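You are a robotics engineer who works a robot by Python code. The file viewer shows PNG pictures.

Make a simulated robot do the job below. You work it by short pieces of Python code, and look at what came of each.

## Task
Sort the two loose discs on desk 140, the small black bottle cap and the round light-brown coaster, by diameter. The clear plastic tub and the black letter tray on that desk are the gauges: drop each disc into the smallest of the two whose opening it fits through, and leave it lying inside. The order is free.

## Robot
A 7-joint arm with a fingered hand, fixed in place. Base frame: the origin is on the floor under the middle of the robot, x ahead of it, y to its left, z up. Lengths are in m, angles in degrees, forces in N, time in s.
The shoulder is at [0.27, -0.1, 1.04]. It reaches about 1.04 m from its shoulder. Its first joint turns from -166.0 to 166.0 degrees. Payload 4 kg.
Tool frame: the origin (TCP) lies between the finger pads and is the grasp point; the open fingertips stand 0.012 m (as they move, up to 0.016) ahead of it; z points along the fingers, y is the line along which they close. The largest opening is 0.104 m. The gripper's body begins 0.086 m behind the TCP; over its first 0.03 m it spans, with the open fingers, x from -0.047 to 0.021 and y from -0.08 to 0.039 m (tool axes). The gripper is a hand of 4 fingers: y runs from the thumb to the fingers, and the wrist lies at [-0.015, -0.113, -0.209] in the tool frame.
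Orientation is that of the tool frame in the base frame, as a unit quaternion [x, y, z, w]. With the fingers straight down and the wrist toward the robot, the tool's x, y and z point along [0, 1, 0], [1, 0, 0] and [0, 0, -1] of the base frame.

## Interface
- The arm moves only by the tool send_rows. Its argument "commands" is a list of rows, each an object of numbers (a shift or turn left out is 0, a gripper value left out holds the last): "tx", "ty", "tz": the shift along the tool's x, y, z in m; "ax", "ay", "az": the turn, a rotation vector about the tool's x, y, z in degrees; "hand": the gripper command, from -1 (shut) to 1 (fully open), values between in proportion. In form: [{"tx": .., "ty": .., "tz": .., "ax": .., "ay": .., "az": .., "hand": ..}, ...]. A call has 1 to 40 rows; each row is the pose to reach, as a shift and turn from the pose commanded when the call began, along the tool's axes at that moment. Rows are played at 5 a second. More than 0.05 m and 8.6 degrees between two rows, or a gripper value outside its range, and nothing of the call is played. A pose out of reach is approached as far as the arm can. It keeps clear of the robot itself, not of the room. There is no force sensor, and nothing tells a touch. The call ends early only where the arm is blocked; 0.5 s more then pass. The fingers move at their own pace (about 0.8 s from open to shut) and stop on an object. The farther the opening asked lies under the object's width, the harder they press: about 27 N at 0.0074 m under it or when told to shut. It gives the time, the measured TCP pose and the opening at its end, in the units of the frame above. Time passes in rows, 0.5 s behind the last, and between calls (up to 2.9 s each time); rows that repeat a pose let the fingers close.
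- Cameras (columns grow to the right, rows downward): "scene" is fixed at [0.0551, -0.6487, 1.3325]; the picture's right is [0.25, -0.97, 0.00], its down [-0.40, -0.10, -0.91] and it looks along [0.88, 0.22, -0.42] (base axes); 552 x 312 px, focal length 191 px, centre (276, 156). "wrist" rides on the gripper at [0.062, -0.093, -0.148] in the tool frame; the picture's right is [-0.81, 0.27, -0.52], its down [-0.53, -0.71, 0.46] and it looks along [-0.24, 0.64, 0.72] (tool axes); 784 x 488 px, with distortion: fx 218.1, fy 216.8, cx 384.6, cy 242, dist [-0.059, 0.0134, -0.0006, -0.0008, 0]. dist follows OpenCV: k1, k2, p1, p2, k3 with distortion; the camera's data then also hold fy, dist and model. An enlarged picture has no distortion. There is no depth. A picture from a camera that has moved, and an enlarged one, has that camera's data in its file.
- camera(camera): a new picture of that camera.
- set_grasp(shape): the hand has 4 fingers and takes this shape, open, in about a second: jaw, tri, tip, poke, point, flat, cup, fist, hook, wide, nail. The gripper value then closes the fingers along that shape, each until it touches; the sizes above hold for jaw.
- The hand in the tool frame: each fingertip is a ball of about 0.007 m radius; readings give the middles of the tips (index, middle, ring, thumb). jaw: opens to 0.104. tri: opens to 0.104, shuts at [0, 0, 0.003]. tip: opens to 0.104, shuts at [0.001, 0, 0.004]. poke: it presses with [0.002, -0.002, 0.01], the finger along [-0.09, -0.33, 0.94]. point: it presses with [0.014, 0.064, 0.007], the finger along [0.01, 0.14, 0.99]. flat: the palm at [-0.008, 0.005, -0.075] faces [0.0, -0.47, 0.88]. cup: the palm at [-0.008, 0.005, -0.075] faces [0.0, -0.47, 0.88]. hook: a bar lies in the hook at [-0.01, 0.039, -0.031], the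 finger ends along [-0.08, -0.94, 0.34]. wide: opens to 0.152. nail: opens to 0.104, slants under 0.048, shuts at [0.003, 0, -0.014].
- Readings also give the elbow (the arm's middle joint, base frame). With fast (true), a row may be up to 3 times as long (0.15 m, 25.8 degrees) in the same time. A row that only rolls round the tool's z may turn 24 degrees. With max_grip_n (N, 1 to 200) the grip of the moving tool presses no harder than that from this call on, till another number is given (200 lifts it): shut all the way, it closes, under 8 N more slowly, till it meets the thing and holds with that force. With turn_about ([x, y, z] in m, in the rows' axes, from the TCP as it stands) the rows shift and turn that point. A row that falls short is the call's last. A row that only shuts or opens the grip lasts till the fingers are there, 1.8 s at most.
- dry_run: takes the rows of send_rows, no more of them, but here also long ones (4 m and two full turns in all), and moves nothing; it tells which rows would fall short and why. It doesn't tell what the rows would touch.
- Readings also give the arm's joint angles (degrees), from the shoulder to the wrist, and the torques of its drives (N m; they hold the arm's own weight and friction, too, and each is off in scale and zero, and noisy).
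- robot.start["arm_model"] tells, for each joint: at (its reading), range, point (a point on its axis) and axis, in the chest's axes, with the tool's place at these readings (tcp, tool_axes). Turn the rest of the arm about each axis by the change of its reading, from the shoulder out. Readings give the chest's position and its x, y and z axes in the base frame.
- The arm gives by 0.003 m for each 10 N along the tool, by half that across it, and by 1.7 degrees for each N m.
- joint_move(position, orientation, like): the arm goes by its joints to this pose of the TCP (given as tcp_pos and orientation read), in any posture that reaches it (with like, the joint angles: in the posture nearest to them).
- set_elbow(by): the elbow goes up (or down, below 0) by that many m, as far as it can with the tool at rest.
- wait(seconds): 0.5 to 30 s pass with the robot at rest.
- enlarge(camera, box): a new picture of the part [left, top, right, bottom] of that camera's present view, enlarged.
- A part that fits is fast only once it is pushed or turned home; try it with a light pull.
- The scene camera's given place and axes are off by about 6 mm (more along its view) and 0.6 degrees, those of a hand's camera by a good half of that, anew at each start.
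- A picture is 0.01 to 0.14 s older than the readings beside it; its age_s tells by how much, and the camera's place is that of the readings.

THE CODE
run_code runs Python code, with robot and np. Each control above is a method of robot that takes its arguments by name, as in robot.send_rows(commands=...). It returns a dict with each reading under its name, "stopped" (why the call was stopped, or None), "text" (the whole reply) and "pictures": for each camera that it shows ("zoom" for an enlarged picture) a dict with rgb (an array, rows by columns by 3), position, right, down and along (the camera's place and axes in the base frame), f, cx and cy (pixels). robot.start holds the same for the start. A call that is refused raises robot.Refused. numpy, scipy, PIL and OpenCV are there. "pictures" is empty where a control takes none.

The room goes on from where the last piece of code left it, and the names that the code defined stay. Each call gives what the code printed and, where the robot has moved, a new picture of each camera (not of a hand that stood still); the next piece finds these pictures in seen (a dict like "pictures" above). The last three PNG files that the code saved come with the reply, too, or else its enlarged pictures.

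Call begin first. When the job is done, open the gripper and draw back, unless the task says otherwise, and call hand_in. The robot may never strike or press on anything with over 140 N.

Request:
begin()

```text
The code runs in /workdir/runs/start0.
time: 0.0
tcp_pos: [0.5937, 0.0755, 1.0726]
orientation: [0.707, 0.707, -0.001, -0.001]
width: 0.1034
shape: jaw
fingertips: [[0.0058, 0.0583, 0.0032], [-0.0106, 0.058, 0.0048], [-0.028, 0.0587, 0.0], [-0.0006, -0.0586, 0.0027]]
joint angles: [-2.3, -17.7, 28.7, 138.9, -23.7, 26.7, 50.7]
joint torques: [-0.07, -3.23, -1.0, -9.26, -0.2, -0.46, 0.04]
elbow: [0.174, -0.0844, 1.4528]
chest position: [0.2707, -0.0013, 1.0386]
chest axes: [[1.0, -0.0002, -0.0013], [0.0002, 1.0, 0.0005], [0.0013, -0.0005, 1.0]]
at 0 s; pictures: scene, wrist
```

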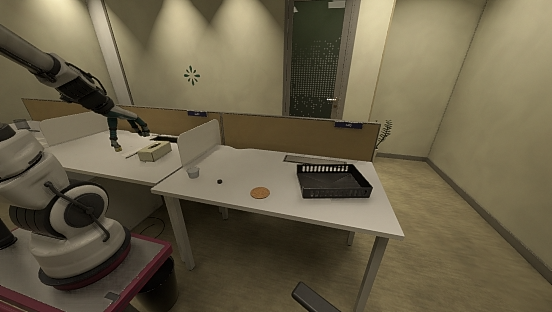

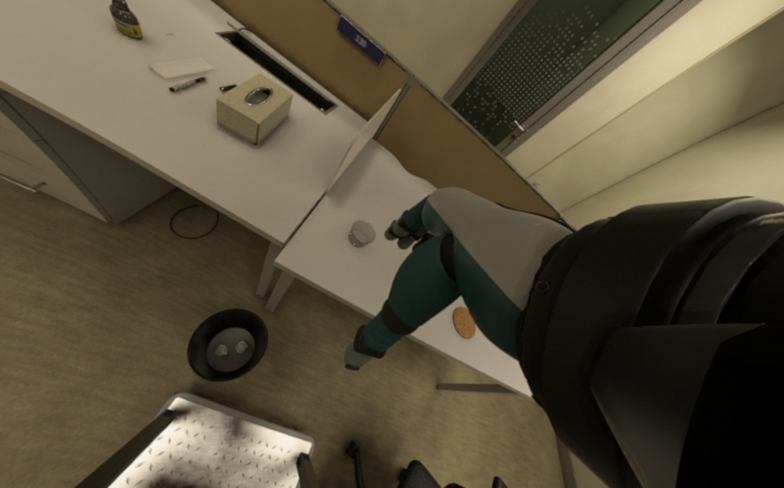

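```python
import numpy as np, cv2
from PIL import Image
print(robot.start.keys())
print(robot.start['arm_model'])
for k,v in robot.start['pictures'].items():
    print(k,{a:b for a,b in v.items() if a!='rgb'})
r=robot.enlarge(camera='scene',box=[170,140,290,210])
z1=r['pictures']['zoom']
print({a:b for a,b in z1.items() if a!='rgb'}, z1['rgb'].shape)
r=robot.enlarge(camera='scene',box=[280,110,400,210])
z2=r['pictures']['zoom']
r=robot.enlarge(camera='scene',box=[140,90,420,260])
```

```text
dict_keys(['stopped', 'text', 'time', 'tcp_pos', 'orientation', 'width', 'shape', 'fingertips', 'joint angles', 'joint torques', 'elbow', 'chest position', 'chest axes', 'pictures', 'arm_model'])
{'at': [-2.31, -17.73, 28.73, 138.94, -23.67, 26.66, 50.71], 'range': [[-164.0, 164.0], [-84.0, 118.0], [-147.0, 147.0], [2.0, 147.0], [-164.0, 164.0], [-115.0, 115.0], [-172.0, 172.0]], 'point': [[-0.0012, -0.0995, -0.1429], [-0.0014, -0.0995, 0.0011], [-0.0402, -0.101, 0.1222], [-0.0983, -0.0839, 0.4155], [0.0104, -0.027, 0.3834], [0.2062, 0.0616, 0.2449], [0.2484, 0.0616, 0.189]], 'axis': [[0.0013, -0.0005, -1.0], [-0.0403, 0.9992, -0.0006], [-0.3055, -0.0118, 0.9521], [-0.4926, 0.8577, -0.1474], [0.7656, 0.3466, -0.542], [-0.6173, 0.633, -0.4672], [0.6029, -0.0009, -0.7978]], 'slides': [False, False, False, False, False, False, False], 'tcp': [0.3199, 0.0764, 0.0358], 'tool_axes': [[0.0003, 1.0, -0.0009], [1.0, -0.0003, 0.0014], [0.0014, -0.0009, -1.0]]}
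scene {'position': array([ 0.0551, -0.6487,  1.3325]), 'right': array([ 0.2463, -0.9692,  0.    ]), 'down': array([-0.4033, -0.1025, -0.9093]), 'along': array([ 0.8813,  0.224 , -0.4161]), 'f': 191.4, 'cx': 276.0, 'cy': 156.0, 'age_s': 0.095}
wrist {'position': array([0.4985, 0.1385, 1.2202]), 'right': array([ 0.2754, -0.8105,  0.5171]), 'down': array([-0.7136, -0.5328, -0.455 ]), 'along': array([ 0.6441, -0.2436, -0.7251]), 'f': 218.1, 'cx': 384.6, 'cy': 242.0, 'fy': 216.8, 'dist': array([-0.059 ,  0.0134, -0.0006, -0.0008,  0.    ]), 'model': 'radial', 'age_s': 0.025}
{'position': array([ 0.0551, -0.6487,  1.3325]), 'right': array([ 0.2463, -0.9692,  0.    ]), 'down': array([-0.4033, -0.1025, -0.9093]), 'along': array([ 0.8813,  0.224 , -0.4161]), 'f': 853.0, 'cx': 481.0, 'cy': 71.3, 'age_s': 0.095} (312, 552, 3)
at 0 s; pictures: 002_zoom.png, 003_zoom.png, 004_zoom.png
```

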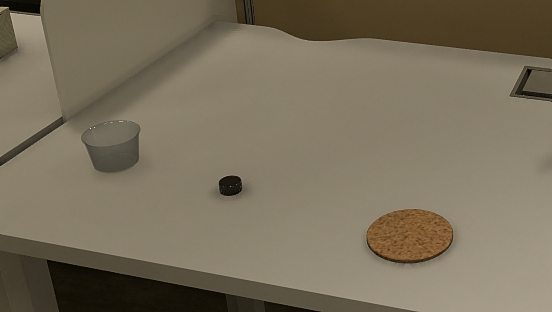

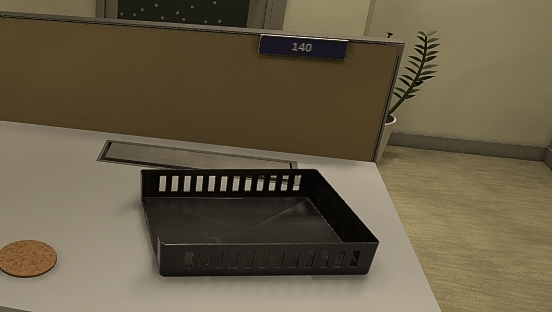

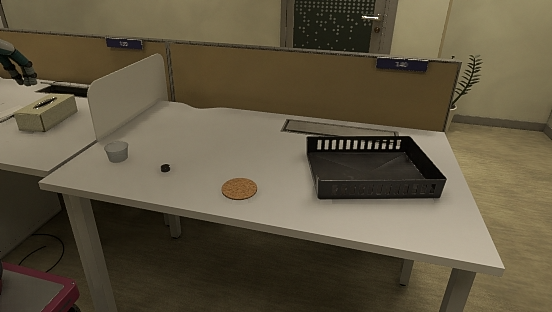

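```python
from scipy.spatial.transform import Rotation as Rot
def ray(p,u,v):
    f=p['f']; fy=p.get('fy',f)
    if 'dist' in p and p['dist'] is not None:
        K=np.array([[f,0,p['cx']],[0,fy,p['cy']],[0,0,1]])
        x,y=cv2.undistortPointsIter(np.array([[[u,v]]],float),K,np.array(p['dist'],float),None,None,(3,100,1e-9))[0,0]
    else:
        x,y=(u-p['cx'])/f,(v-p['cy'])/fy
    d=np.array(p['right'])*x+np.array(p['down'])*y+np.array(p['along'])
    return np.array(p['position']),d/np.linalg.norm(d)
def onz(p,u,v,z):
    o,d=ray(p,u,v); return o+d*(z-o[2])/d[2]
def tri(rays):
    A=np.zeros((3,3));b=np.zeros(3)
    for o,d in rays:
        M=np.eye(3)-np.outer(d,d);A+=M;b+=M@o
    x=np.linalg.solve(A,b)
    return x,[np.linalg.norm(np.cross(x-o,d)) for o,d in rays]
def proj(p,X):
    X=np.atleast_2d(X)-np.array(p['position'])
    c=np.stack([X@p['right'],X@p['down'],X@p['along']],1)
    f=p['f']; fy=p.get('fy',f)
    K=np.array([[f,0,p['cx']],[0,fy,p['cy']],[0,0,1]])
    d=np.array(p['dist'],float) if 'dist' in p and p['dist'] is not None else np.zeros(5)
    return cv2.projectPoints(c,np.zeros(3),np.zeros(3),K,d)[0][:,0]
w0=robot.start['pictures']['wrist']; s0=robot.start['pictures']['scene']
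r=robot.enlarge(camera='wrist',box=[260,180,420,300]); wz1=r['pictures']['zoom']
print({a:b for a,b in wz1.items() if a!='rgb'}, wz1['rgb'].shape)
r=robot.enlarge(camera='wrist',box=[400,280,560,410]); wz2=r['pictures']['zoom']
print(tri([ray(z1,410,235),ray(w0,463,322)]))
print(tri([ray(z1,111,133),ray(w0,362,232)]))
print(tri([ray(s0,151,190),ray(w0,276,261)]))
```

```text
{'position': array([0.4985, 0.1385, 1.2202]), 'right': array([ 0.2754, -0.8105,  0.5171]), 'down': array([-0.7136, -0.5328, -0.455 ]), 'along': array([ 0.6441, -0.2436, -0.7251]), 'f': 863.7, 'cx': 573.4, 'cy': 252.1, 'age_s': 0.025} (488, 784, 3)
(array([ 0.8260004 , -0.36535829,  0.74446363]), [np.float64(0.005710086190753201), np.float64(0.005710086190753356)])
(array([0.87397115, 0.05886349, 0.79379354]), [np.float64(0.00845373180570342), np.float64(0.008453731805703319)])
(array([0.70153022, 0.19102662, 0.75417728]), [np.float64(0.0026423137943124135), np.float64(0.002642313794312365)])
at 0 s; pictures: 005_zoom.png, 006_zoom.png
```

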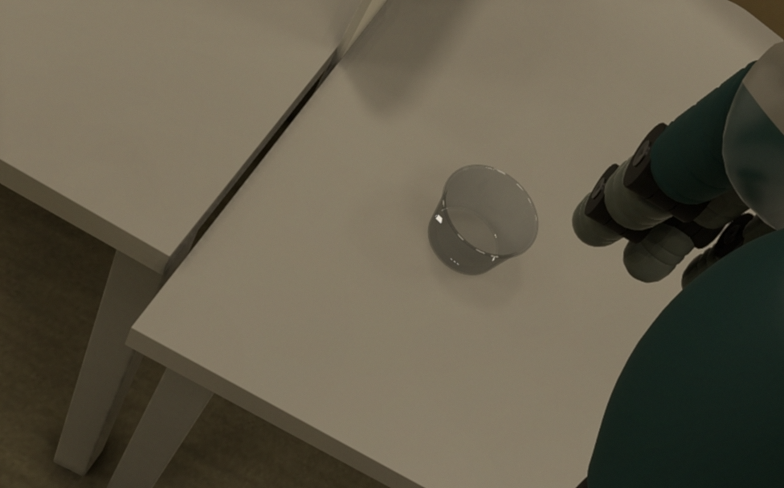

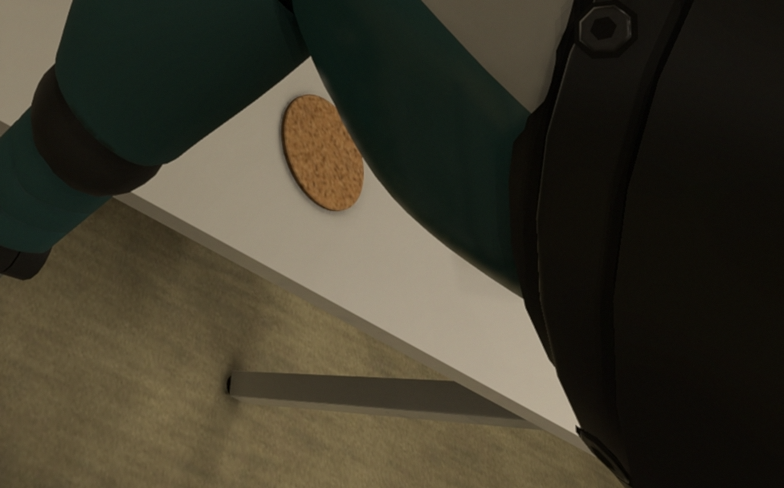

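```python
Z=0.745
np.set_printoptions(precision=4,suppress=True)
print('cap',onz(z1,230,181,Z+0.012),onz(z1,219,185,Z+.006),onz(z1,242,185,Z+.006))
print('coaster',[onz(z1,u,v,Z+0.004) for u,v in [(410,235),(367,236),(453,232),(412,209),(408,261)]])
print('tub',[onz(z1,u,v,Z+0.045) for u,v in [(111,133),(81,138),(141,127)]],onz(z1,116,162,Z))
print('tray bottom',[onz(z2,u,v,Z) for u,v in [(160,276),(368,274)]])
print('tray top',[onz(z2,u,v,Z+.06) for u,v in [(159,243),(379,242),(316,169),(140,169)]])
print('desk',[onz(s0,u,v,Z) for u,v in [(151,189),(404,235),(372,163),(222,146)]])
```

```text
cap [ 0.8724 -0.1132  0.757 ] [ 0.8688 -0.0989  0.751 ] [ 0.876  -0.1272  0.751 ]
coaster [array([ 0.8291, -0.3671,  0.749 ]), array([ 0.815 , -0.3196,  0.749 ]), array([ 0.847 , -0.4138,  0.749 ]), array([ 0.8805, -0.3524,  0.749 ]), array([ 0.7822, -0.3806,  0.749 ])]
tub [array([0.8942, 0.0684, 0.79  ]), array([0.8727, 0.0979, 0.79  ]), array([0.9186, 0.04  , 0.79  ])] [0.8949 0.0706 0.745 ]
tray bottom [array([ 0.8408, -0.5865,  0.745 ]), array([ 0.928 , -0.9085,  0.745 ])]
tray top [array([ 0.8433, -0.5812,  0.805 ]), array([ 0.9307, -0.9136,  0.805 ]), array([ 1.1717, -0.8452,  0.805 ]), array([ 1.0875, -0.5139,  0.805 ])]
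desk [array([0.7226, 0.212 , 0.745 ]), array([ 0.708, -0.995,  0.745]), array([ 1.3496, -0.9963,  0.745 ]), array([1.3826, 0.1527, 0.745 ])]
at 0 s; pictures: none, as the robot has not moved
```

```python
class S: pass
st=S()
st.p=np.array(robot.start['tcp_pos']); st.R=Rot.from_quat(robot.start['orientation']); st.last=robot.start
R0=Rot.from_matrix(np.array([[0,1,0],[1,0,0],[0,0,-1]]).T)
def show(r):
    print({k:r[k] for k in ['stopped','time','tcp_pos','orientation','width','shape','fingertips','joint angles','joint torques','elbow'] if k in r})
def sync(r=None):
    r=r or st.last
    st.p=np.array(r['tcp_pos']); st.R=Rot.from_quat(r['orientation'])
def mkrows(wps,step=0.04,astep=7.0):
    rows=[]; p,R=st.p,st.R
    for w in wps:
        p1=np.array(w[0],float); R1=w[1] if w[1] is not None else R; h=w[2] if len(w)>2 else None
        rv=(R.inv()*R1).as_rotvec()
        n=max(1,int(np.ceil(np.linalg.norm(p1-p)/step-1e-9)),int(np.ceil(np.degrees(np.linalg.norm(rv))/astep-1e-9)))
        for i in range(1,n+1):
            pi=p+(p1-p)*i/n; Ri=R*Rot.from_rotvec(rv*i/n)
            t=st.R.inv().apply(pi-st.p); a=np.degrees((st.R.inv()*Ri).as_rotvec())
            row=dict(tx=t[0],ty=t[1],tz=t[2],ax=a[0],ay=a[1],az=a[2])
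            if h is not None: row['hand']=h
            rows.append({k:float(v) for k,v in row.items()})
        p,R=p1,R1
    return rows,p,R
def go(wps,step=0.04,astep=7.0,verbose=True,**kw):
    rows,p,R=mkrows(wps,step,astep)
    r=robot.send_rows(commands=rows,**kw)
    st.last=r
    if r['stopped']:
        print('STOPPED',r['text']); sync(r)
    else:
        st.p,st.R=p,R
    e=np.array(r['tcp_pos'])-p; ea=np.degrees((Rot.from_quat(r['orientation'])*R.inv()).as_rotvec())
    if verbose: print('tcp',r['tcp_pos'],'err',e,'aerr',ea,'w',r['width'],'q',r['joint angles'],'tau',r['joint torques'])
    return r
def dry(wps,step=0.15,astep=20):
    rows,p,R=mkrows(wps,step,astep)
    r=robot.dry_run(commands=rows); print(r['text']); return r
dry([([0.80,-0.11,0.92],R0)])
r=go([([0.70,-0.05,1.02],R0),([0.80,-0.11,0.92],R0)])
print(r['text'])
```

```text
every row is in reach
fingertips at the last pose, as now bent (base frame): [[0.856, -0.104, 0.919], [0.857, -0.121, 0.918], [0.857, -0.138, 0.922], [0.739, -0.11, 0.92]]
tcp [0.8008, -0.1119, 0.9229] err [ 0.0008 -0.0019  0.0029] aerr [0.081 0.081 0.   ] w 0.1037 q [2.5, 19.2, -1.3, 127.7, -33.2, -4.6, 30.5] tau [-0.38, -17.71, 0.23, -6.98, 0.16, -0.69, 0.02]
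time: 3.0
tcp_pos: [0.8008, -0.1119, 0.9229]
orientation: [0.707, 0.707, 0.0, -0.001]
width: 0.1037
shape: jaw
fingertips: [[0.0058, 0.0583, 0.0032], [-0.0106, 0.058, 0.0048], [-0.028, 0.0587, 0.0], [-0.0006, -0.0586, 0.0027]]
joint angles: [2.5, 19.2, -1.3, 127.7, -33.2, -4.6, 30.5]
joint torques: [-0.38, -17.71, 0.23, -6.98, 0.16, -0.69, 0.02]
elbow: [0.4474, -0.1068, 1.4251]
joints allow a turn about the tool's z of: [220.0, 0.0]
chest position: [0.2711, -0.0016, 1.0385]
chest axes: [[1.0, 0.0, -0.0017], [0.0, 1.0, 0.0009], [0.0017, -0.0009, 1.0]]
at 3 s; pictures: scene, wrist
```

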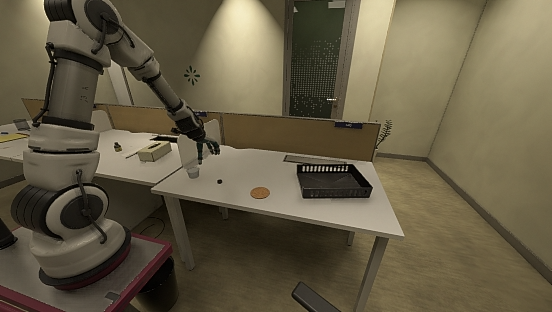

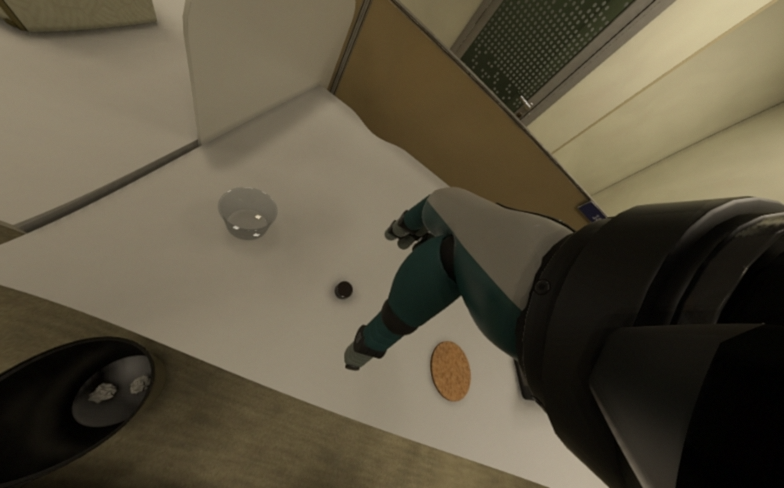

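```python
def zoom(cam,X,half=40,name=None):
    p=robot.camera(camera=cam)['pictures'][cam]
    u,v=proj(p,X)[0]
    H,W=p['rgb'].shape[:2]
    hw=half*W/H
    box=[int(max(0,u-hw)),int(max(0,v-half)),int(min(W,u+hw)),int(min(H,v+half))]
    r=robot.enlarge(camera=cam,box=box); z=r['pictures']['zoom']
    st.last=r if 'tcp_pos' in r else st.last
    if name: Image.fromarray(z['rgb']).save(name)
    return z
A_cap=zoom('wrist',[0.872,-0.113,0.75],41,'a1.png')
A_tub=zoom('wrist',[0.894,0.069,0.77],45,'a2.png')
A_co=zoom('wrist',[0.83,-0.367,0.75],45,'a3.png')
print(st.last['text'])
print({a:b for a,b in A_cap.items() if a!='rgb'})
```

```text
time: 3.0
tcp_pos: [0.8008, -0.1119, 0.9229]
orientation: [0.707, 0.707, 0.0, -0.001]
width: 0.1037
shape: jaw
fingertips: [[0.0058, 0.0583, 0.0032], [-0.0106, 0.058, 0.0048], [-0.028, 0.0587, 0.0], [-0.0006, -0.0586, 0.0027]]
joint angles: [2.5, 19.2, -1.3, 127.7, -33.2, -4.6, 30.5]
joint torques: [-0.38, -17.71, 0.23, -6.98, 0.16, -0.69, 0.02]
elbow: [0.4474, -0.1068, 1.4251]
joints allow a turn about the tool's z of: [220.0, 0.0]
chest position: [0.2711, -0.0016, 1.0385]
chest axes: [[1.0, 0.0, -0.0017], [0.0, 1.0, 0.0009], [0.0017, -0.0009, 1.0]]
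{'position': array([ 0.708 , -0.0479,  1.071 ]), 'right': array([ 0.2742, -0.8116,  0.5158]), 'down': array([-0.7141, -0.5312, -0.456 ]), 'along': array([ 0.6441, -0.2433, -0.7251]), 'f': 1265.2, 'cx': 641.7, 'cy': 17.3, 'age_s': 0.032}
at 3 s; pictures: a1.png, a2.png, a3.png
```

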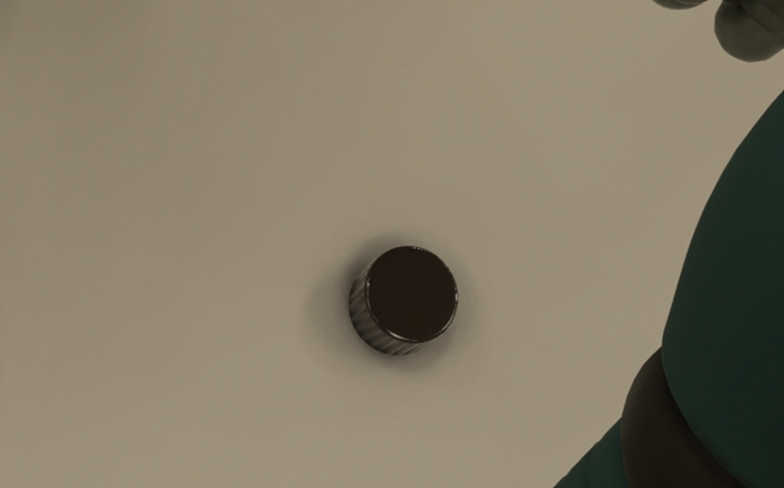

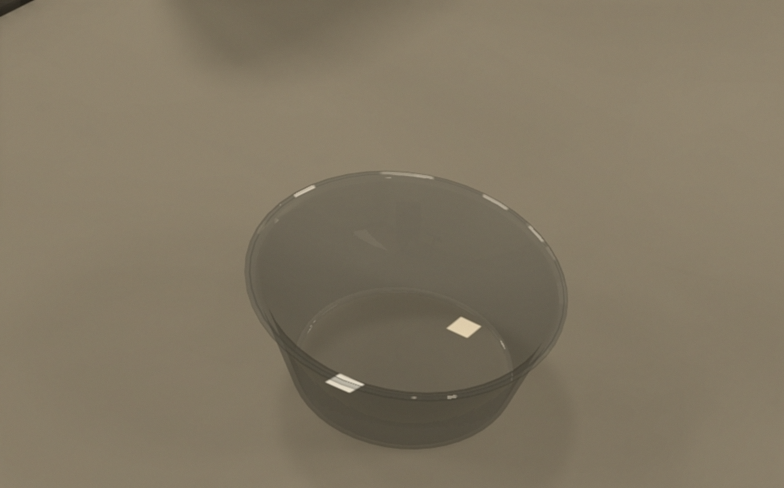

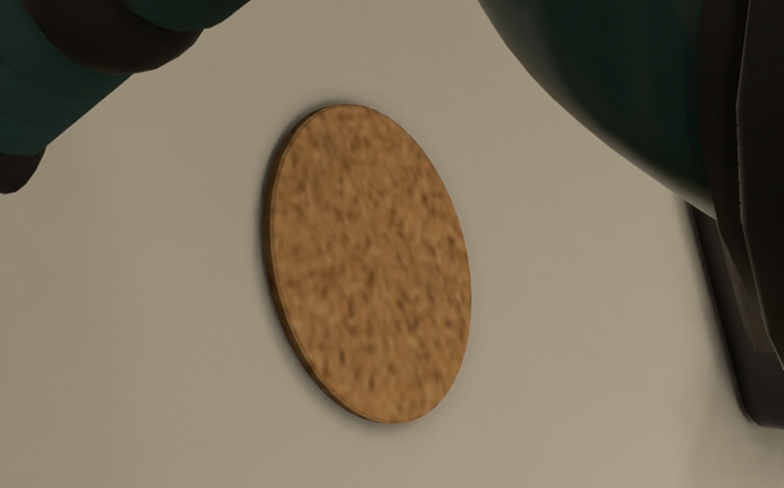

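```python
print(tri([ray(A_cap,412,294),ray(z1,230,181)]))
r=go([([0.88,-0.32,0.88],R0)])
r=robot.wait(seconds=0.5); st.last=r; print(r['tcp_pos'],r['orientation'])
B_cap=zoom('wrist',[0.872,-0.113,0.75],41,'a1.png')
B_tub=zoom('wrist',[0.894,0.069,0.77],45,'a2.png')
B_co=zoom('wrist',[0.83,-0.367,0.75],60,'a3.png')
```

```text
(array([ 0.8566, -0.1205,  0.7653]), [np.float64(0.0029964832179020643), np.float64(0.0029964832179019425)])
tcp [0.876, -0.3192, 0.8826] err [-0.004   0.0008  0.0026] aerr [0.081  0.2431 0.    ] w 0.1037 q [54.9, 42.2, 40.7, 106.0, -57.7, 9.9, 24.4] tau [-0.22, -24.29, 5.32, -6.61, -0.04, -0.62, 0.06]
[0.8753, -0.32, 0.8839] [0.707, 0.707, -0.001, -0.001]
at 5 s; pictures: scene, wrist, a1.png, a2.png, a3.png
```

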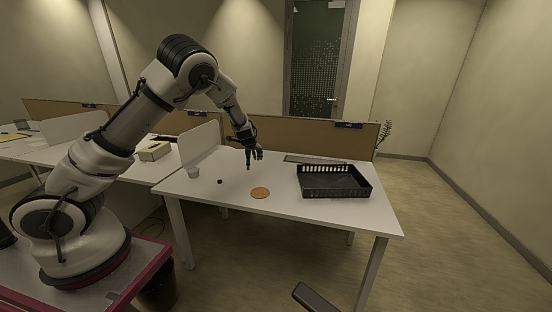

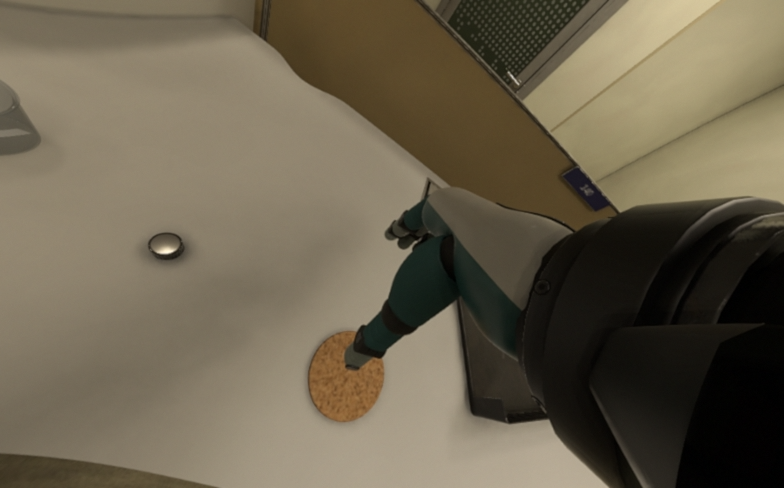

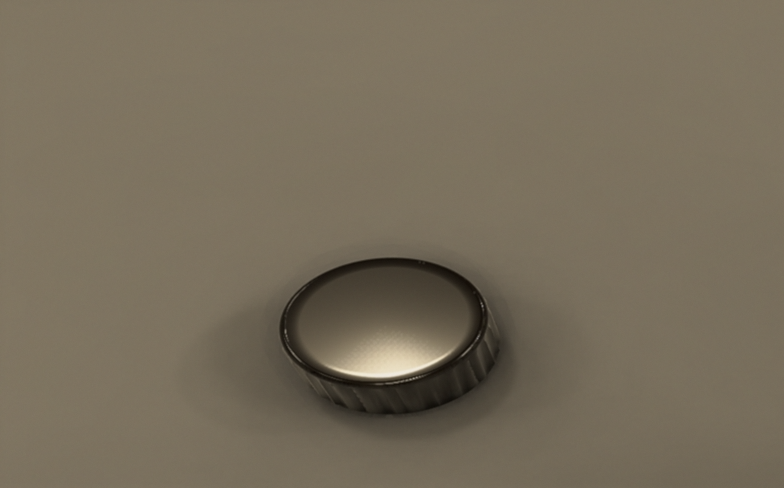

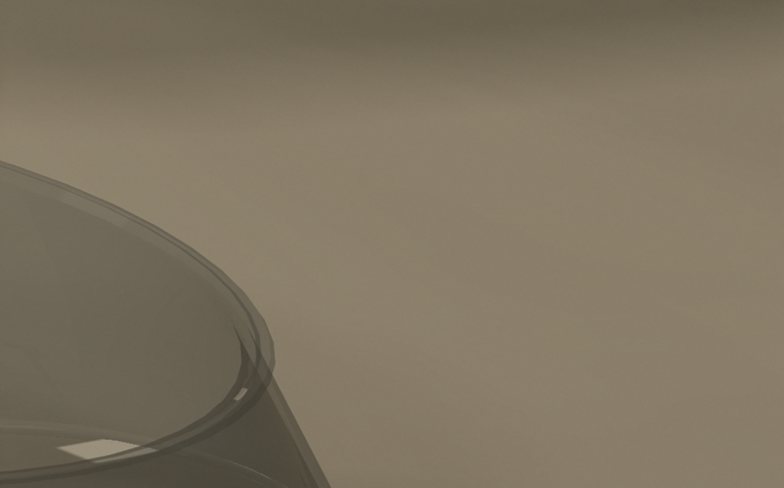

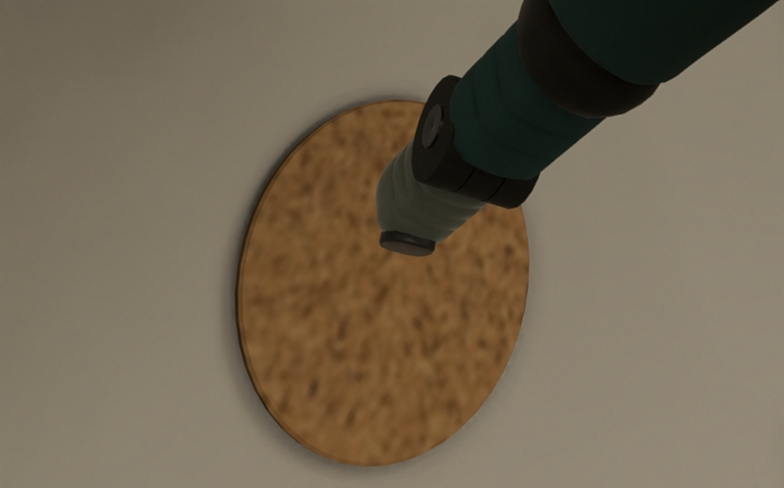

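```python
from scipy.optimize import least_squares
def fitcirc(views,x0,fixz=None):
    def res(x):
        z=x[2] if fixz is None else fixz
        out=[]
        for p,pts in views:
            for u,v in pts:
                X=onz(p,u,v,z); out.append(np.hypot(X[0]-x[0],X[1]-x[1])-x[3])
        return np.array(out)*1000
    s=least_squares(res,x0,loss='soft_l1',f_scale=0.3,x_scale=0.01); return s.x,np.sqrt(np.mean(s.fun**2))
def cork(p):
    im=cv2.GaussianBlur(p['rgb'],(3,3),0).astype(float)
    m=((im[...,0]-im[...,2])/(im.sum(2)+1)>0.16)&(im[...,0]>70)
    m=cv2.morphologyEx(m.astype(np.uint8),cv2.MORPH_CLOSE,np.ones((5,5)))
    cs,_=cv2.findContours(m,cv2.RETR_EXTERNAL,cv2.CHAIN_APPROX_NONE)
    c=max(cs,key=cv2.contourArea)[:,0]
    return c
ca=cork(A_co)[::10]; cb=cork(B_co); cb=cb[~((cb[:,0]>370)&(cb[:,1]<265)&(cb[:,0]<522))][::10]
print('coaster',fitcirc([(A_co,ca),(B_co,cb)],[0.83,-0.367,0.75,0.05]))
capA=[(412,246),(458,295),(415,342),(366,292),(381,259),(444,260),(447,327),(379,327)]
capB=[(390,258),(488,313),(372,385),(280,328),(320,274),(460,274),(455,362),(305,368)]
print('cap',fitcirc([(A_cap,capA),(B_cap,capB)],[0.86,-0.12,0.76,0.014]))
tubA=[(245,268),(390,170),(568,297),(425,401),(300,190),(500,198),(520,374),(290,355)]
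tubB=[(0,160),(130,207),(230,277),(274,355),(240,412),(130,460)]
print('tub',fitcirc([(A_tub,tubA),(B_tub,tubB)],[0.88,0.06,0.79,0.036]))
```

```text
coaster (array([ 0.8252, -0.3722,  0.741 ,  0.0502]), np.float64(0.8938041937422578))
cap (array([ 0.8599, -0.1225,  0.7508,  0.0136]), np.float64(0.7860950073958324))
tub (array([0.8798, 0.0568, 0.7826, 0.036 ]), np.float64(0.7543596682824968))
at 5 s; pictures: none, as the robot has not moved
```

```python
def hand(h,n=1,**kw):
    r=robot.send_rows(commands=[{'hand':float(h)}]*n,**kw); st.last=r
    return r
r=go([([0.86,-0.20,0.88],R0)])
for shp in ['wide','nail','tri','tip']:
    r=robot.set_grasp(shape=shp); print(shp,r['width'],r['fingertips'])
    for h in [0.6,0.3,0,-0.3,-0.5,-0.8]:
        r=hand(h); print('  ',h,r['width'],r['fingertips'])
print(r['time'])
```

```text
tcp [0.8605, -0.2017, 0.8835] err [ 0.0005 -0.0017  0.0035] aerr [0.081 0.081 0.   ] w 0.1037 q [22.6, 30.6, 11.1, 116.5, -50.7, -4.1, 37.0] tau [0.02, -22.4, 1.61, -7.33, 0.02, -0.49, -0.04]
wide 0.1503 [[0.006, 0.0826, -0.0143], [-0.0107, 0.0821, -0.0129], [-0.0285, 0.0832, -0.0148], [0.0002, -0.0828, -0.0142]]
   0.6 0.1223 [[0.0064, 0.0665, -0.0019], [-0.011, 0.0668, -0.0012], [-0.0272, 0.068, -0.0047], [0.0004, -0.0651, -0.001]]
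   0.3 0.0954 [[0.0065, 0.0507, 0.0054], [-0.0111, 0.0568, 0.0036], [-0.0265, 0.0571, -0.0003], [0.0001, -0.0537, 0.0029]]
   0 0.0779 [[0.006, 0.0443, 0.0039], [-0.0109, 0.0452, 0.0037], [-0.0264, 0.046, 0.0], [0.0002, -0.0447, 0.0031]]
   -0.3 0.0523 [[0.0057, 0.034, 0.0044], [-0.011, 0.034, 0.004], [-0.027, 0.0337, -0.0001], [0.0003, -0.0344, 0.0034]]
   -0.5 0.0367 [[0.0057, 0.0228, 0.0044], [-0.0114, 0.0265, 0.0032], [-0.027, 0.0268, 0.0006], [0.0007, -0.0216, 0.0014]]
   -0.8 0.0158 [[0.0059, 0.0146, 0.0048], [-0.0113, 0.0148, 0.0045], [-0.0271, 0.0168, -0.0002], [-0.0002, -0.0137, 0.0021]]
nail 0.103 [[0.0002, 0.0574, 0.0038], [-0.0096, -0.0055, -0.044], [-0.0247, -0.0085, -0.0524], [0.0006, -0.0584, 0.0024]]
   0.6 0.082 [[0.0005, 0.0459, 0.0039], [-0.0088, -0.0046, -0.0484], [-0.0246, -0.0072, -0.0569], [0.0003, -0.0462, 0.0029]]
   0.3 0.0703 [[0.0, 0.0336, 0.0023], [-0.0088, -0.0046, -0.0484], [-0.0252, -0.0071, -0.0562], [0.0002, -0.0355, 0.0017]]
   0 0.0536 [[0.0005, 0.0266, -0.0099], [-0.0093, -0.0039, -0.0485], [-0.0252, -0.0071, -0.0562], [-0.0001, -0.0266, -0.011]]
   -0.3 0.0336 [[0.0018, 0.0226, -0.0151], [-0.0092, -0.0041, -0.0484], [-0.025, -0.0067, -0.0562], [0.0025, -0.0249, -0.0153]]
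   -0.5 0.0239 [[0.0035, 0.0165, -0.0159], [-0.0092, -0.0041, -0.0484], [-0.025, -0.0067, -0.0562], [0.0021, -0.019, -0.0158]]
   -0.8 0.0094 [[0.0037, 0.0089, -0.0152], [-0.0092, -0.0041, -0.0484], [-0.025, -0.0067, -0.0562], [0.0024, -0.0109, -0.0166]]
tri 0.0942 [[0.0069, 0.0571, 0.0026], [-0.009, 0.0537, 0.0046], [-0.025, -0.0067, -0.0562], [0.0008, -0.0568, 0.0019]]
   0.6 0.0808 [[0.0093, 0.0491, 0.004], [-0.0088, 0.0494, 0.0045], [-0.025, -0.0067, -0.0562], [-0.0006, -0.0496, 0.0027]]
   0.3 0.0662 [[0.0096, 0.0402, 0.004], [-0.0087, 0.0409, 0.0045], [-0.0255, -0.0073, -0.0551], [0.0007, -0.041, 0.0029]]
   0 0.0512 [[0.0086, 0.0329, 0.004], [-0.0081, 0.0329, 0.0044], [-0.0255, -0.0073, -0.0551], [-0.0001, -0.0344, 0.0032]]
   -0.3 0.0369 [[0.0079, 0.0258, 0.0039], [-0.0091, 0.0253, 0.0029], [-0.0255, -0.0073, -0.0551], [0.0001, -0.0245, 0.003]]
   -0.5 0.0229 [[0.0091, 0.019, 0.0041], [-0.0094, 0.0184, 0.0037], [-0.0253, -0.0068, -0.0566], [-0.0004, -0.0184, 0.0024]]
   -0.8 0.0093 [[0.0077, 0.0114, 0.0041], [-0.009, 0.0116, 0.0045], [-0.0248, -0.0068, -0.0556], [0.0001, -0.011, 0.0035]]
tip 0.0967 [[0.0011, 0.0568, 0.0033], [-0.0087, -0.0043, -0.0451], [-0.0248, -0.0068, -0.0556], [0.0001, -0.058, 0.0022]]
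   0.6 0.082 [[0.0002, 0.0488, 0.004], [-0.0088, -0.0032, -0.0477], [-0.0244, -0.0067, -0.0557], [-0.0003, -0.0483, 0.0034]]
   0.3 0.0688 [[-0.0004, 0.0409, 0.0042], [-0.0088, -0.0032, -0.0477], [-0.0244, -0.0067, -0.0557], [-0.0002, -0.0412, 0.0027]]
   0 0.0513 [[0.0, 0.0336, 0.0039], [-0.0091, -0.0034, -0.0472], [-0.0246, -0.0072, -0.0551], [0.0001, -0.0338, 0.0031]]
   -0.3 0.037 [[-0.0004, 0.0244, 0.0036], [-0.0091, -0.0034, -0.0472], [-0.0246, -0.0072, -0.0551], [0.0002, -0.0253, 0.0033]]
   -0.5 0.0248 [[0.0006, 0.0199, 0.0039], [-0.0091, -0.0034, -0.0472], [-0.0246, -0.0072, -0.0551], [0.0001, -0.0212, 0.0035]]
   -0.8 0.01 [[0.0004, 0.0131, 0.0039], [-0.0091, -0.0034, -0.0472], [-0.0246, -0.0072, -0.0551], [-0.0001, -0.013, 0.003]]
37.5
at 38 s; pictures: scene, wrist
```

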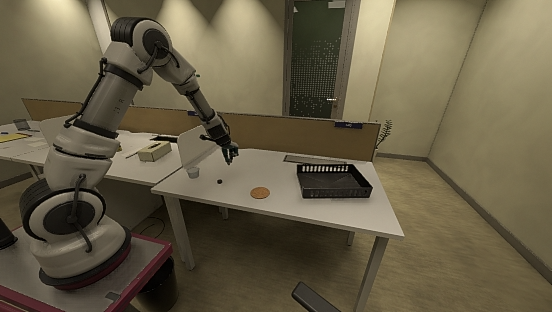

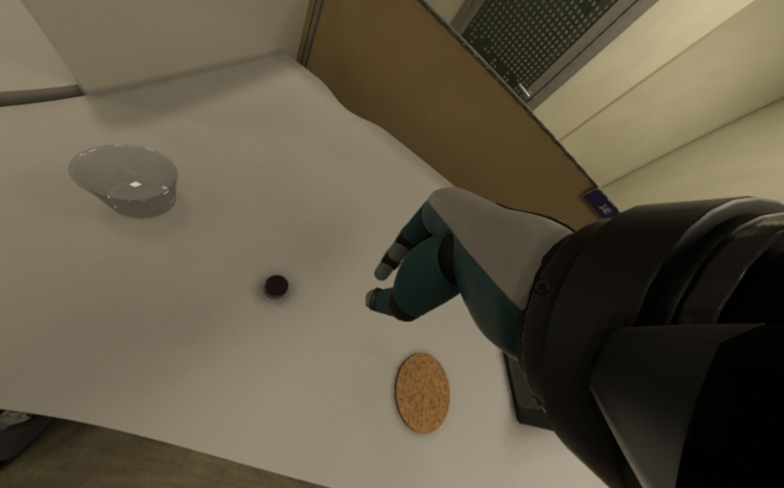

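```python
C_cap=zoom('wrist',[0.86,-0.1225,0.75],41,'a1.png')
C_tub=zoom('wrist',[0.88,0.057,0.77],55,'a2.png')
C_co=zoom('wrist',[0.825,-0.372,0.74],55)
r=st.last
Rt=Rot.from_quat(r['orientation']); pt=np.array(r['tcp_pos'])
zf=zoom('wrist',pt,41)
im=zf['rgb'].copy()
for t in r['fingertips']:
    X=pt+Rt.apply(t); u,v=proj(zf,X)[0]; rad=0.007*zf['f']/np.dot(X-zf['position'],zf['along'])
    cv2.circle(im,(int(u),int(v)),int(rad),(255,0,0),1)
Image.fromarray(im).save('a3.png')
cc=cork(C_co)[::10]
print('coaster',fitcirc([(A_co,ca),(B_co,cb),(C_co,cc)],[0.83,-0.367,0.75,0.05]))
```

```text
coaster (array([ 0.8248, -0.3722,  0.7418,  0.05  ]), np.float64(0.8418101706571671))
at 38 s; pictures: a1.png, a2.png, a3.png
```

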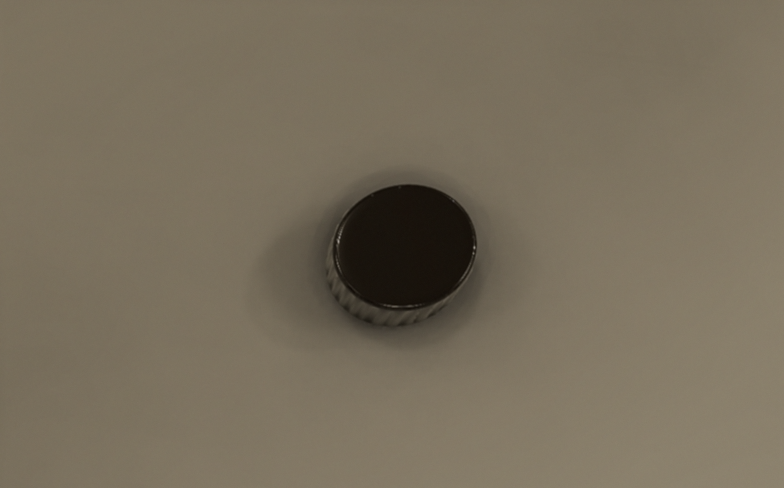

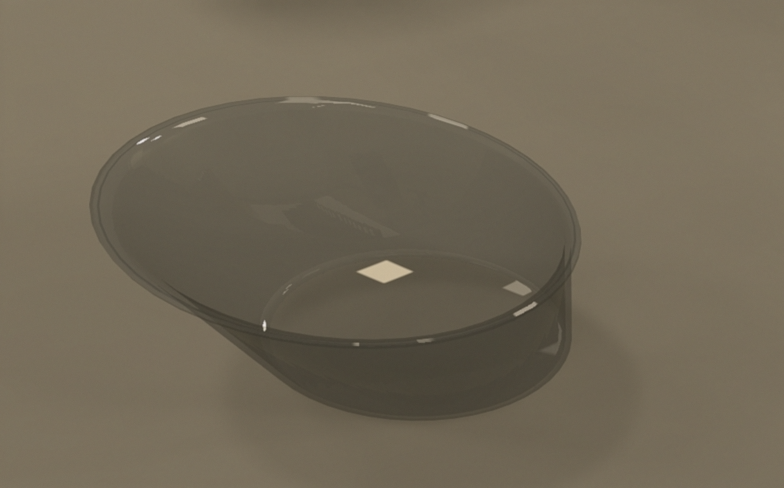

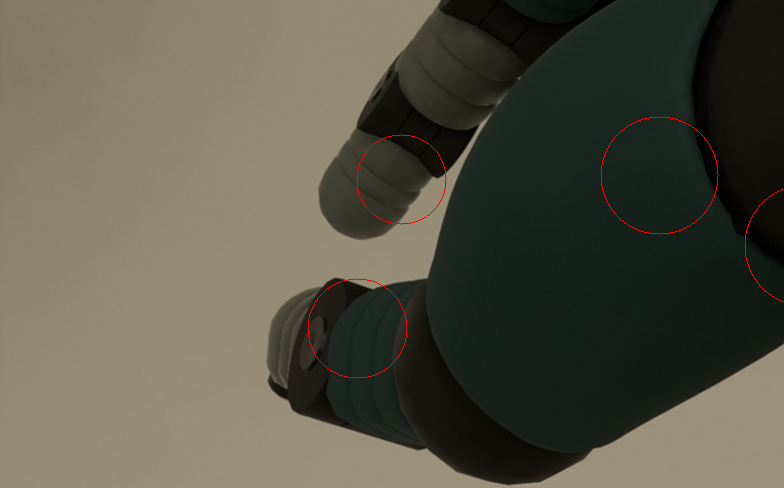

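```python
def Ry(deg): return Rot.from_euler('z',deg,degrees=True)*R0
dry([([0.86,-0.14,0.84],Ry(50))])
dry([([0.86,-0.14,0.84],Ry(-60))])
dry([([0.86,-0.14,0.84],Ry(-90))])
print(st.last['text'])
```

```text
every row is in reach
fingertips at the last pose, as now bent (base frame): [[0.866, -0.129, 0.838], [0.863, -0.149, 0.889], [0.873, -0.161, 0.897], [0.85, -0.15, 0.839]]
every row is in reach
fingertips at the last pose, as now bent (base frame): [[0.866, -0.151, 0.838], [0.849, -0.141, 0.889], [0.833, -0.146, 0.897], [0.852, -0.129, 0.839]]
every row is in reach
fingertips at the last pose, as now bent (base frame): [[0.859, -0.153, 0.838], [0.849, -0.136, 0.889], [0.833, -0.133, 0.897], [0.858, -0.127, 0.839]]
time: 37.5
tcp_pos: [0.8606, -0.2017, 0.8835]
orientation: [0.707, 0.707, 0.0, -0.001]
width: 0.01
shape: tip
fingertips: [[0.0004, 0.0131, 0.0039], [-0.0091, -0.0034, -0.0472], [-0.0246, -0.0072, -0.0551], [-0.0001, -0.013, 0.003]]
joint angles: [22.6, 30.6, 11.3, 116.5, -50.8, -4.0, 37.0]
joint torques: [-0.27, -22.6, 1.58, -7.13, 0.09, -0.56, -0.02]
elbow: [0.5052, -0.1887, 1.3857]
joints allow a turn about the tool's z of: [220.0, 0.0]
chest position: [0.2722, -0.002, 1.0387]
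chest axes: [[1.0, 0.0, -0.0018], [0.0, 1.0, 0.0012], [0.0018, -0.0012, 1.0]]
at 38 s; pictures: scene, wrist
```

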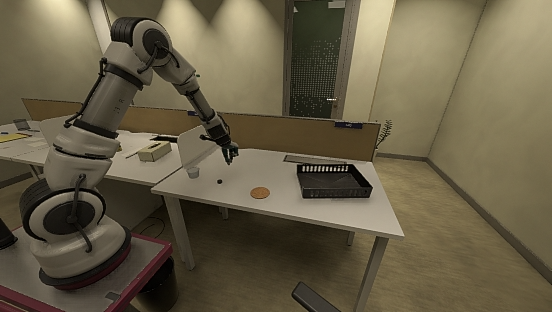

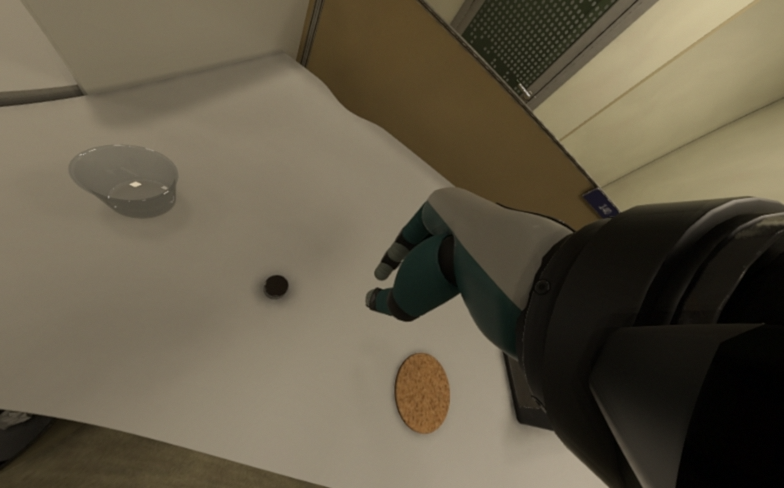

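```python
views=[]
CO=np.array([0.825,-0.372,0.742]); CAP=np.array([0.86,-0.1225,0.751])
def snap():
    r=robot.wait(seconds=0.5); st.last=r
    a=zoom('wrist',CO,75); 
    p=robot.camera(camera='wrist')['pictures']['wrist']
    u,v=proj(p,CAP)[0]
    b=zoom('wrist',CAP,41) if (30<u<750 and 30<v<460) else None
    views.append((a,b,st.last)); return a,b
for yaw,off in [(0,(0.0,-0.07,0.09)),(-60,(-0.07,-0.04,0.09)),(45,(0.05,-0.05,0.09))]:
    go([(CO+np.array(off),Ry(yaw))])
    snap()
ims=[v[0]['rgb'] for v in views]
Image.fromarray(np.vstack(ims)).save('a1.png')
ims=[v[1]['rgb'] for v in views if v[1] is not None]
if ims: Image.fromarray(np.vstack(ims)).save('a2.png')
```

```text
tcp [0.8241, -0.4401, 0.8343] err [-0.0009  0.0019  0.0023] aerr [0.3242 0.1621 0.    ] w 0.0099 q [74.8, 55.8, 52.8, 102.6, -65.5, 15.7, 12.3] tau [-0.78, -26.4, 8.34, -4.7, -0.07, -0.69, 0.07]
tcp [0.7526, -0.4102, 0.8345] err [-0.0024  0.0018  0.0025] aerr [ 0.1187 -0.4429 -0.2036] w 0.0099 q [-1.4, 40.0, -36.7, 121.2, -8.2, -6.4, 46.7] tau [-0.61, -21.57, -4.56, -5.41, 0.1, -0.59, 0.03]
tcp [0.8743, -0.4226, 0.835] err [-0.0007 -0.0006  0.003 ] aerr [ 0.1678 -0.1935  0.2273] w 0.0099 q [73.7, 83.1, 81.5, 78.0, -52.8, 57.2, -52.1] tau [-0.77, -30.4, 11.11, -1.32, 0.55, -0.45, 0.1]
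at 47 s; pictures: scene, wrist, a1.png, a2.png
```

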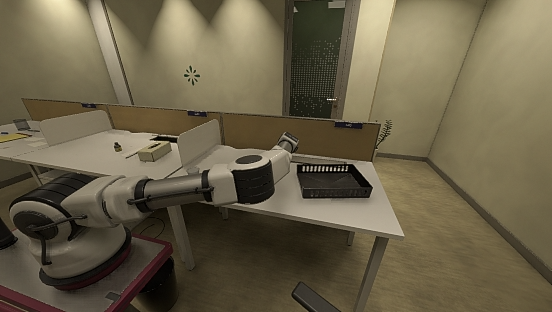

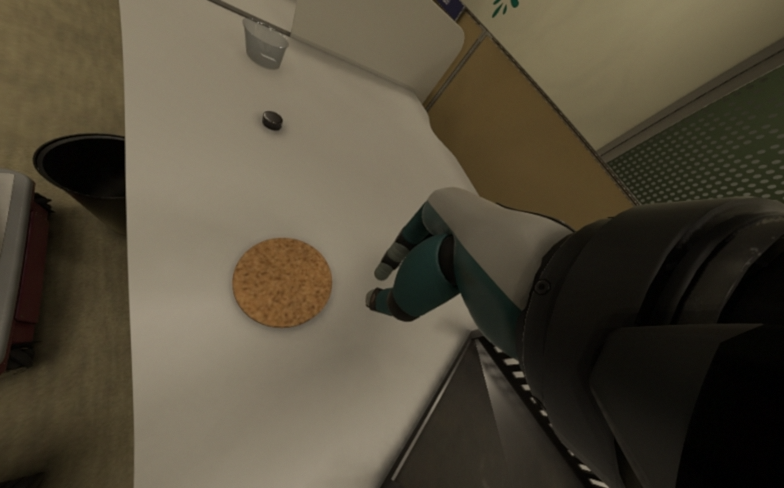

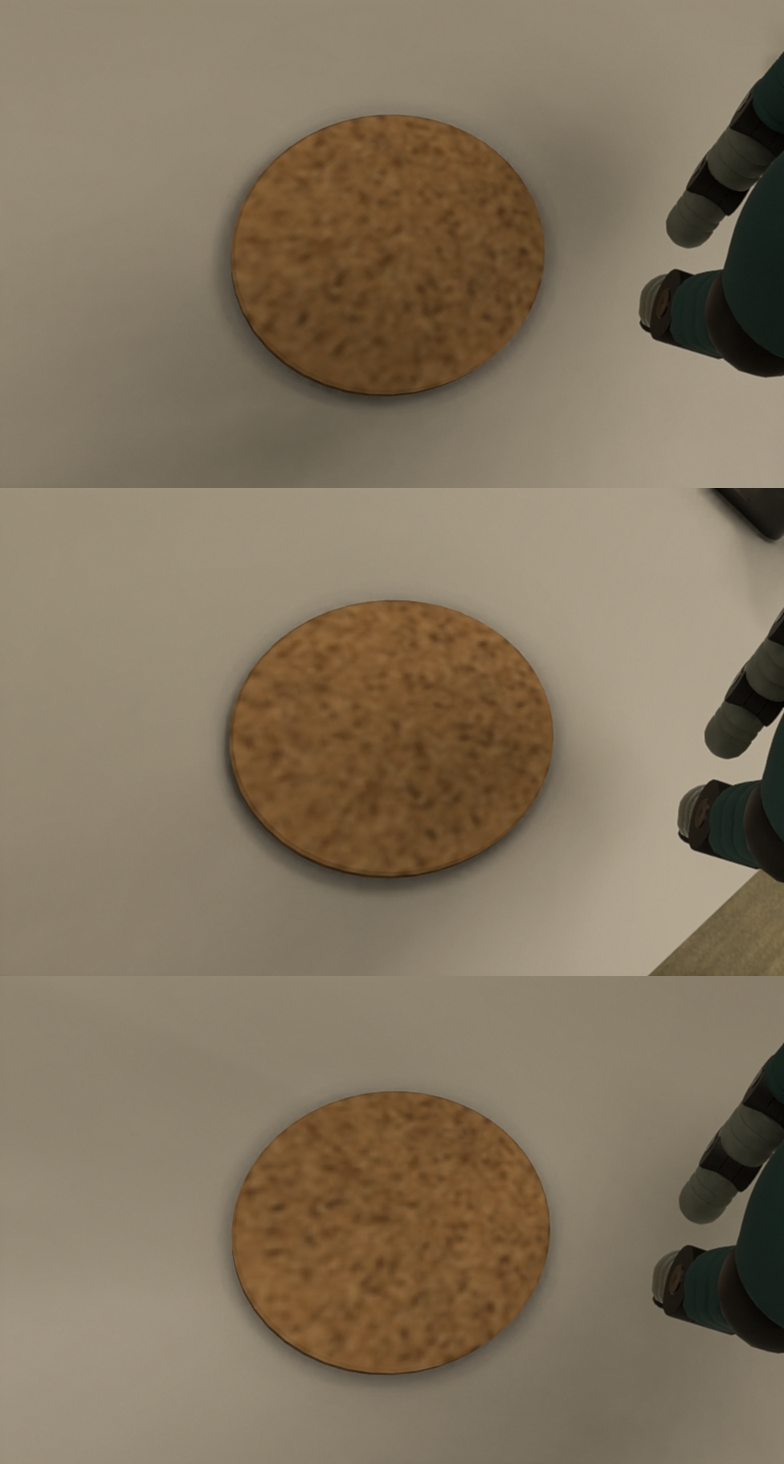

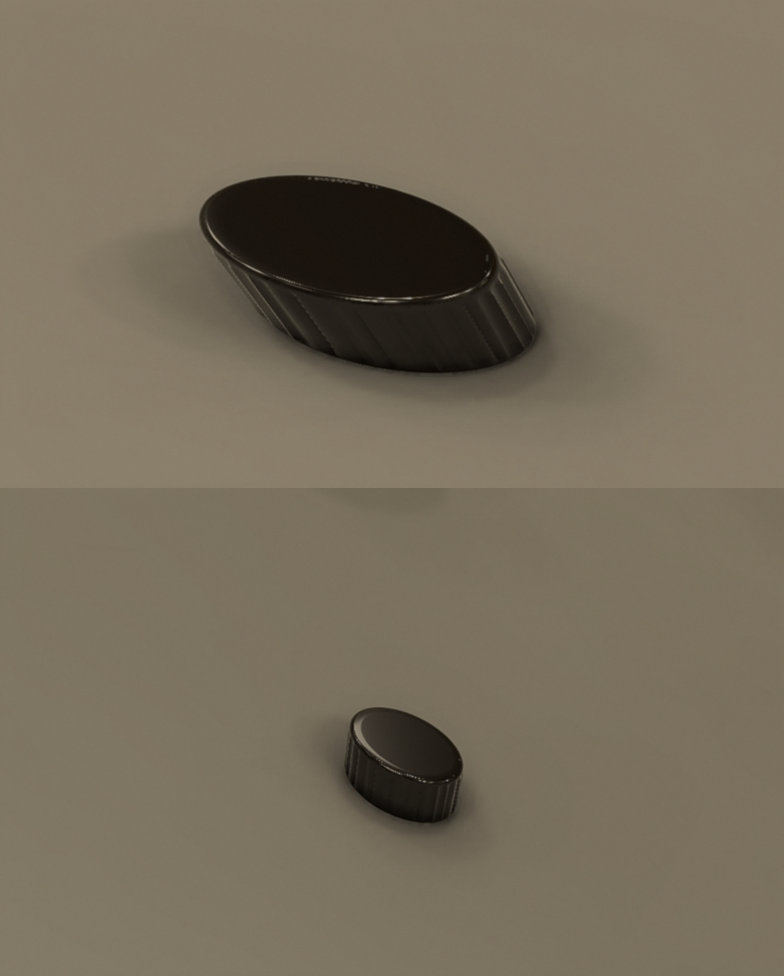

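```python
print(st.last['elbow'])
go([([0.84,-0.33,0.87],Ry(0)),([0.86,-0.18,0.85],Ry(0))]); print(st.last['elbow'])
def corr(p,c):
    q=dict(p); M=np.stack([p['right'],p['down'],p['along']],1)
    q['position']=np.array(p['position'])+M@c[:3]
    M2=M@Rot.from_rotvec(c[3:6]).as_matrix()
    q['right'],q['down'],q['along']=M2.T
    return q
def onzv(p,pts,z):
    pts=np.array(pts,float)
    d=np.outer((pts[:,0]-p['cx'])/p['f'],p['right'])+np.outer((pts[:,1]-p['cy'])/p['f'],p['down'])+p['along']
    return p['position']+d*((z-p['position'][2])/d[:,2])[:,None]
cov=[(A_co,ca),(B_co,cb),(C_co,cc)]+[(v[0],cork(v[0])[::15]) for v in views]
capC=[(407,184),(477,245),(400,309),(334,250),(356,201),(456,200),(455,290),(350,292)]
capD=[(199,215),(300,175),(420,195),(498,262),(390,303),(260,277),(460,294),(230,186)]
capE=[(349,730-488),(375,707-488),(430,724-488),(462,765-488),(435,783-488),(375,765-488)]
capv=[(A_cap,capA),(B_cap,capB),(C_cap,capC),(views[0][1],capD),(views[2][1],capE)]
tubC=[(90,205),(290,96),(480,129),(581,235),(380,348),(190,312),(140,138),(520,314)]
tubv=[(A_tub,tubA),(B_tub,tubB),(C_tub,tubC)]
tipX=pt+Rt.apply([0.0004,0.0131,0.0039])
def res(x,usetip=1):
    c=x[:6]; out=[c[:3]/0.003,c[3:]/np.radians(0.35)]
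    for vs,y in [(cov,x[6:10]),(capv,x[10:14]),(tubv,x[14:18])]:
        for p,pts in vs:
            X=onzv(corr(p,c),pts,y[2]); out.append((np.hypot(X[:,0]-y[0],X[:,1]-y[1])-y[3])/0.0007*np.sqrt(3/len(pts)))
    out.append(usetip*(proj(corr(zf,c),tipX)[0]-[362,197])/8)
    return np.concatenate(out)
x0=np.r_[np.zeros(6),0.825,-0.372,0.742,0.05,0.86,-0.1225,0.751,0.0136,0.88,0.057,0.783,0.036]
for ut in [0,1]:
    s=least_squares(res,x0,x_scale=0.01,args=(ut,))
    print(ut,s.cost,s.x[:3],np.degrees(s.x[3:6]),s.x[6:10],s.x[10:14],s.x[14:18],proj(corr(zf,s.x[:6]),tipX))
    print(np.sqrt(np.diag(np.linalg.inv(s.jac.T@s.jac))))
CAL=s.x[:6]
```

```text
[0.4279, -0.4926, 1.0863]
tcp [0.8589, -0.1792, 0.852] err [-0.0011  0.0008  0.002 ] aerr [0. 0. 0.] w 0.0099 q [51.9, 47.0, 53.8, 117.9, -113.4, 25.6, 85.8] tau [0.33, -22.53, 6.51, -5.58, -0.13, -0.09, -0.04]
[0.5004, -0.3396, 1.3125]
0 18.09475967473352 [-0.0005 -0.0023  0.0004] [-0.3073  0.3919 -0.0124] [ 0.8254 -0.3728  0.7441  0.0499] [ 0.8616 -0.1237  0.7513  0.0137] [0.882  0.0556 0.7816 0.0363] [[396.0746 187.6069]]
[0.0017 0.0016 0.0023 0.0027 0.0022 0.0018 0.0005 0.0004 0.0031 0.0002
 0.0006 0.0006 0.0031 0.0002 0.0009 0.0009 0.0033 0.0003]
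1 21.516440243822363 [ 0.0026 -0.0046 -0.0036] [-0.2857  0.3813  0.0029] [ 0.8254 -0.3729  0.7497  0.0499] [ 0.8616 -0.1239  0.757   0.0137] [0.882  0.0553 0.7874 0.0363] [[375.685  199.4603]]
[0.001  0.0011 0.0015 0.0026 0.0022 0.0018 0.0005 0.0004 0.0018 0.0002
 0.0006 0.0006 0.0019 0.0002 0.0009 0.0009 0.0022 0.0003]
at 49 s; pictures: scene, wrist
```

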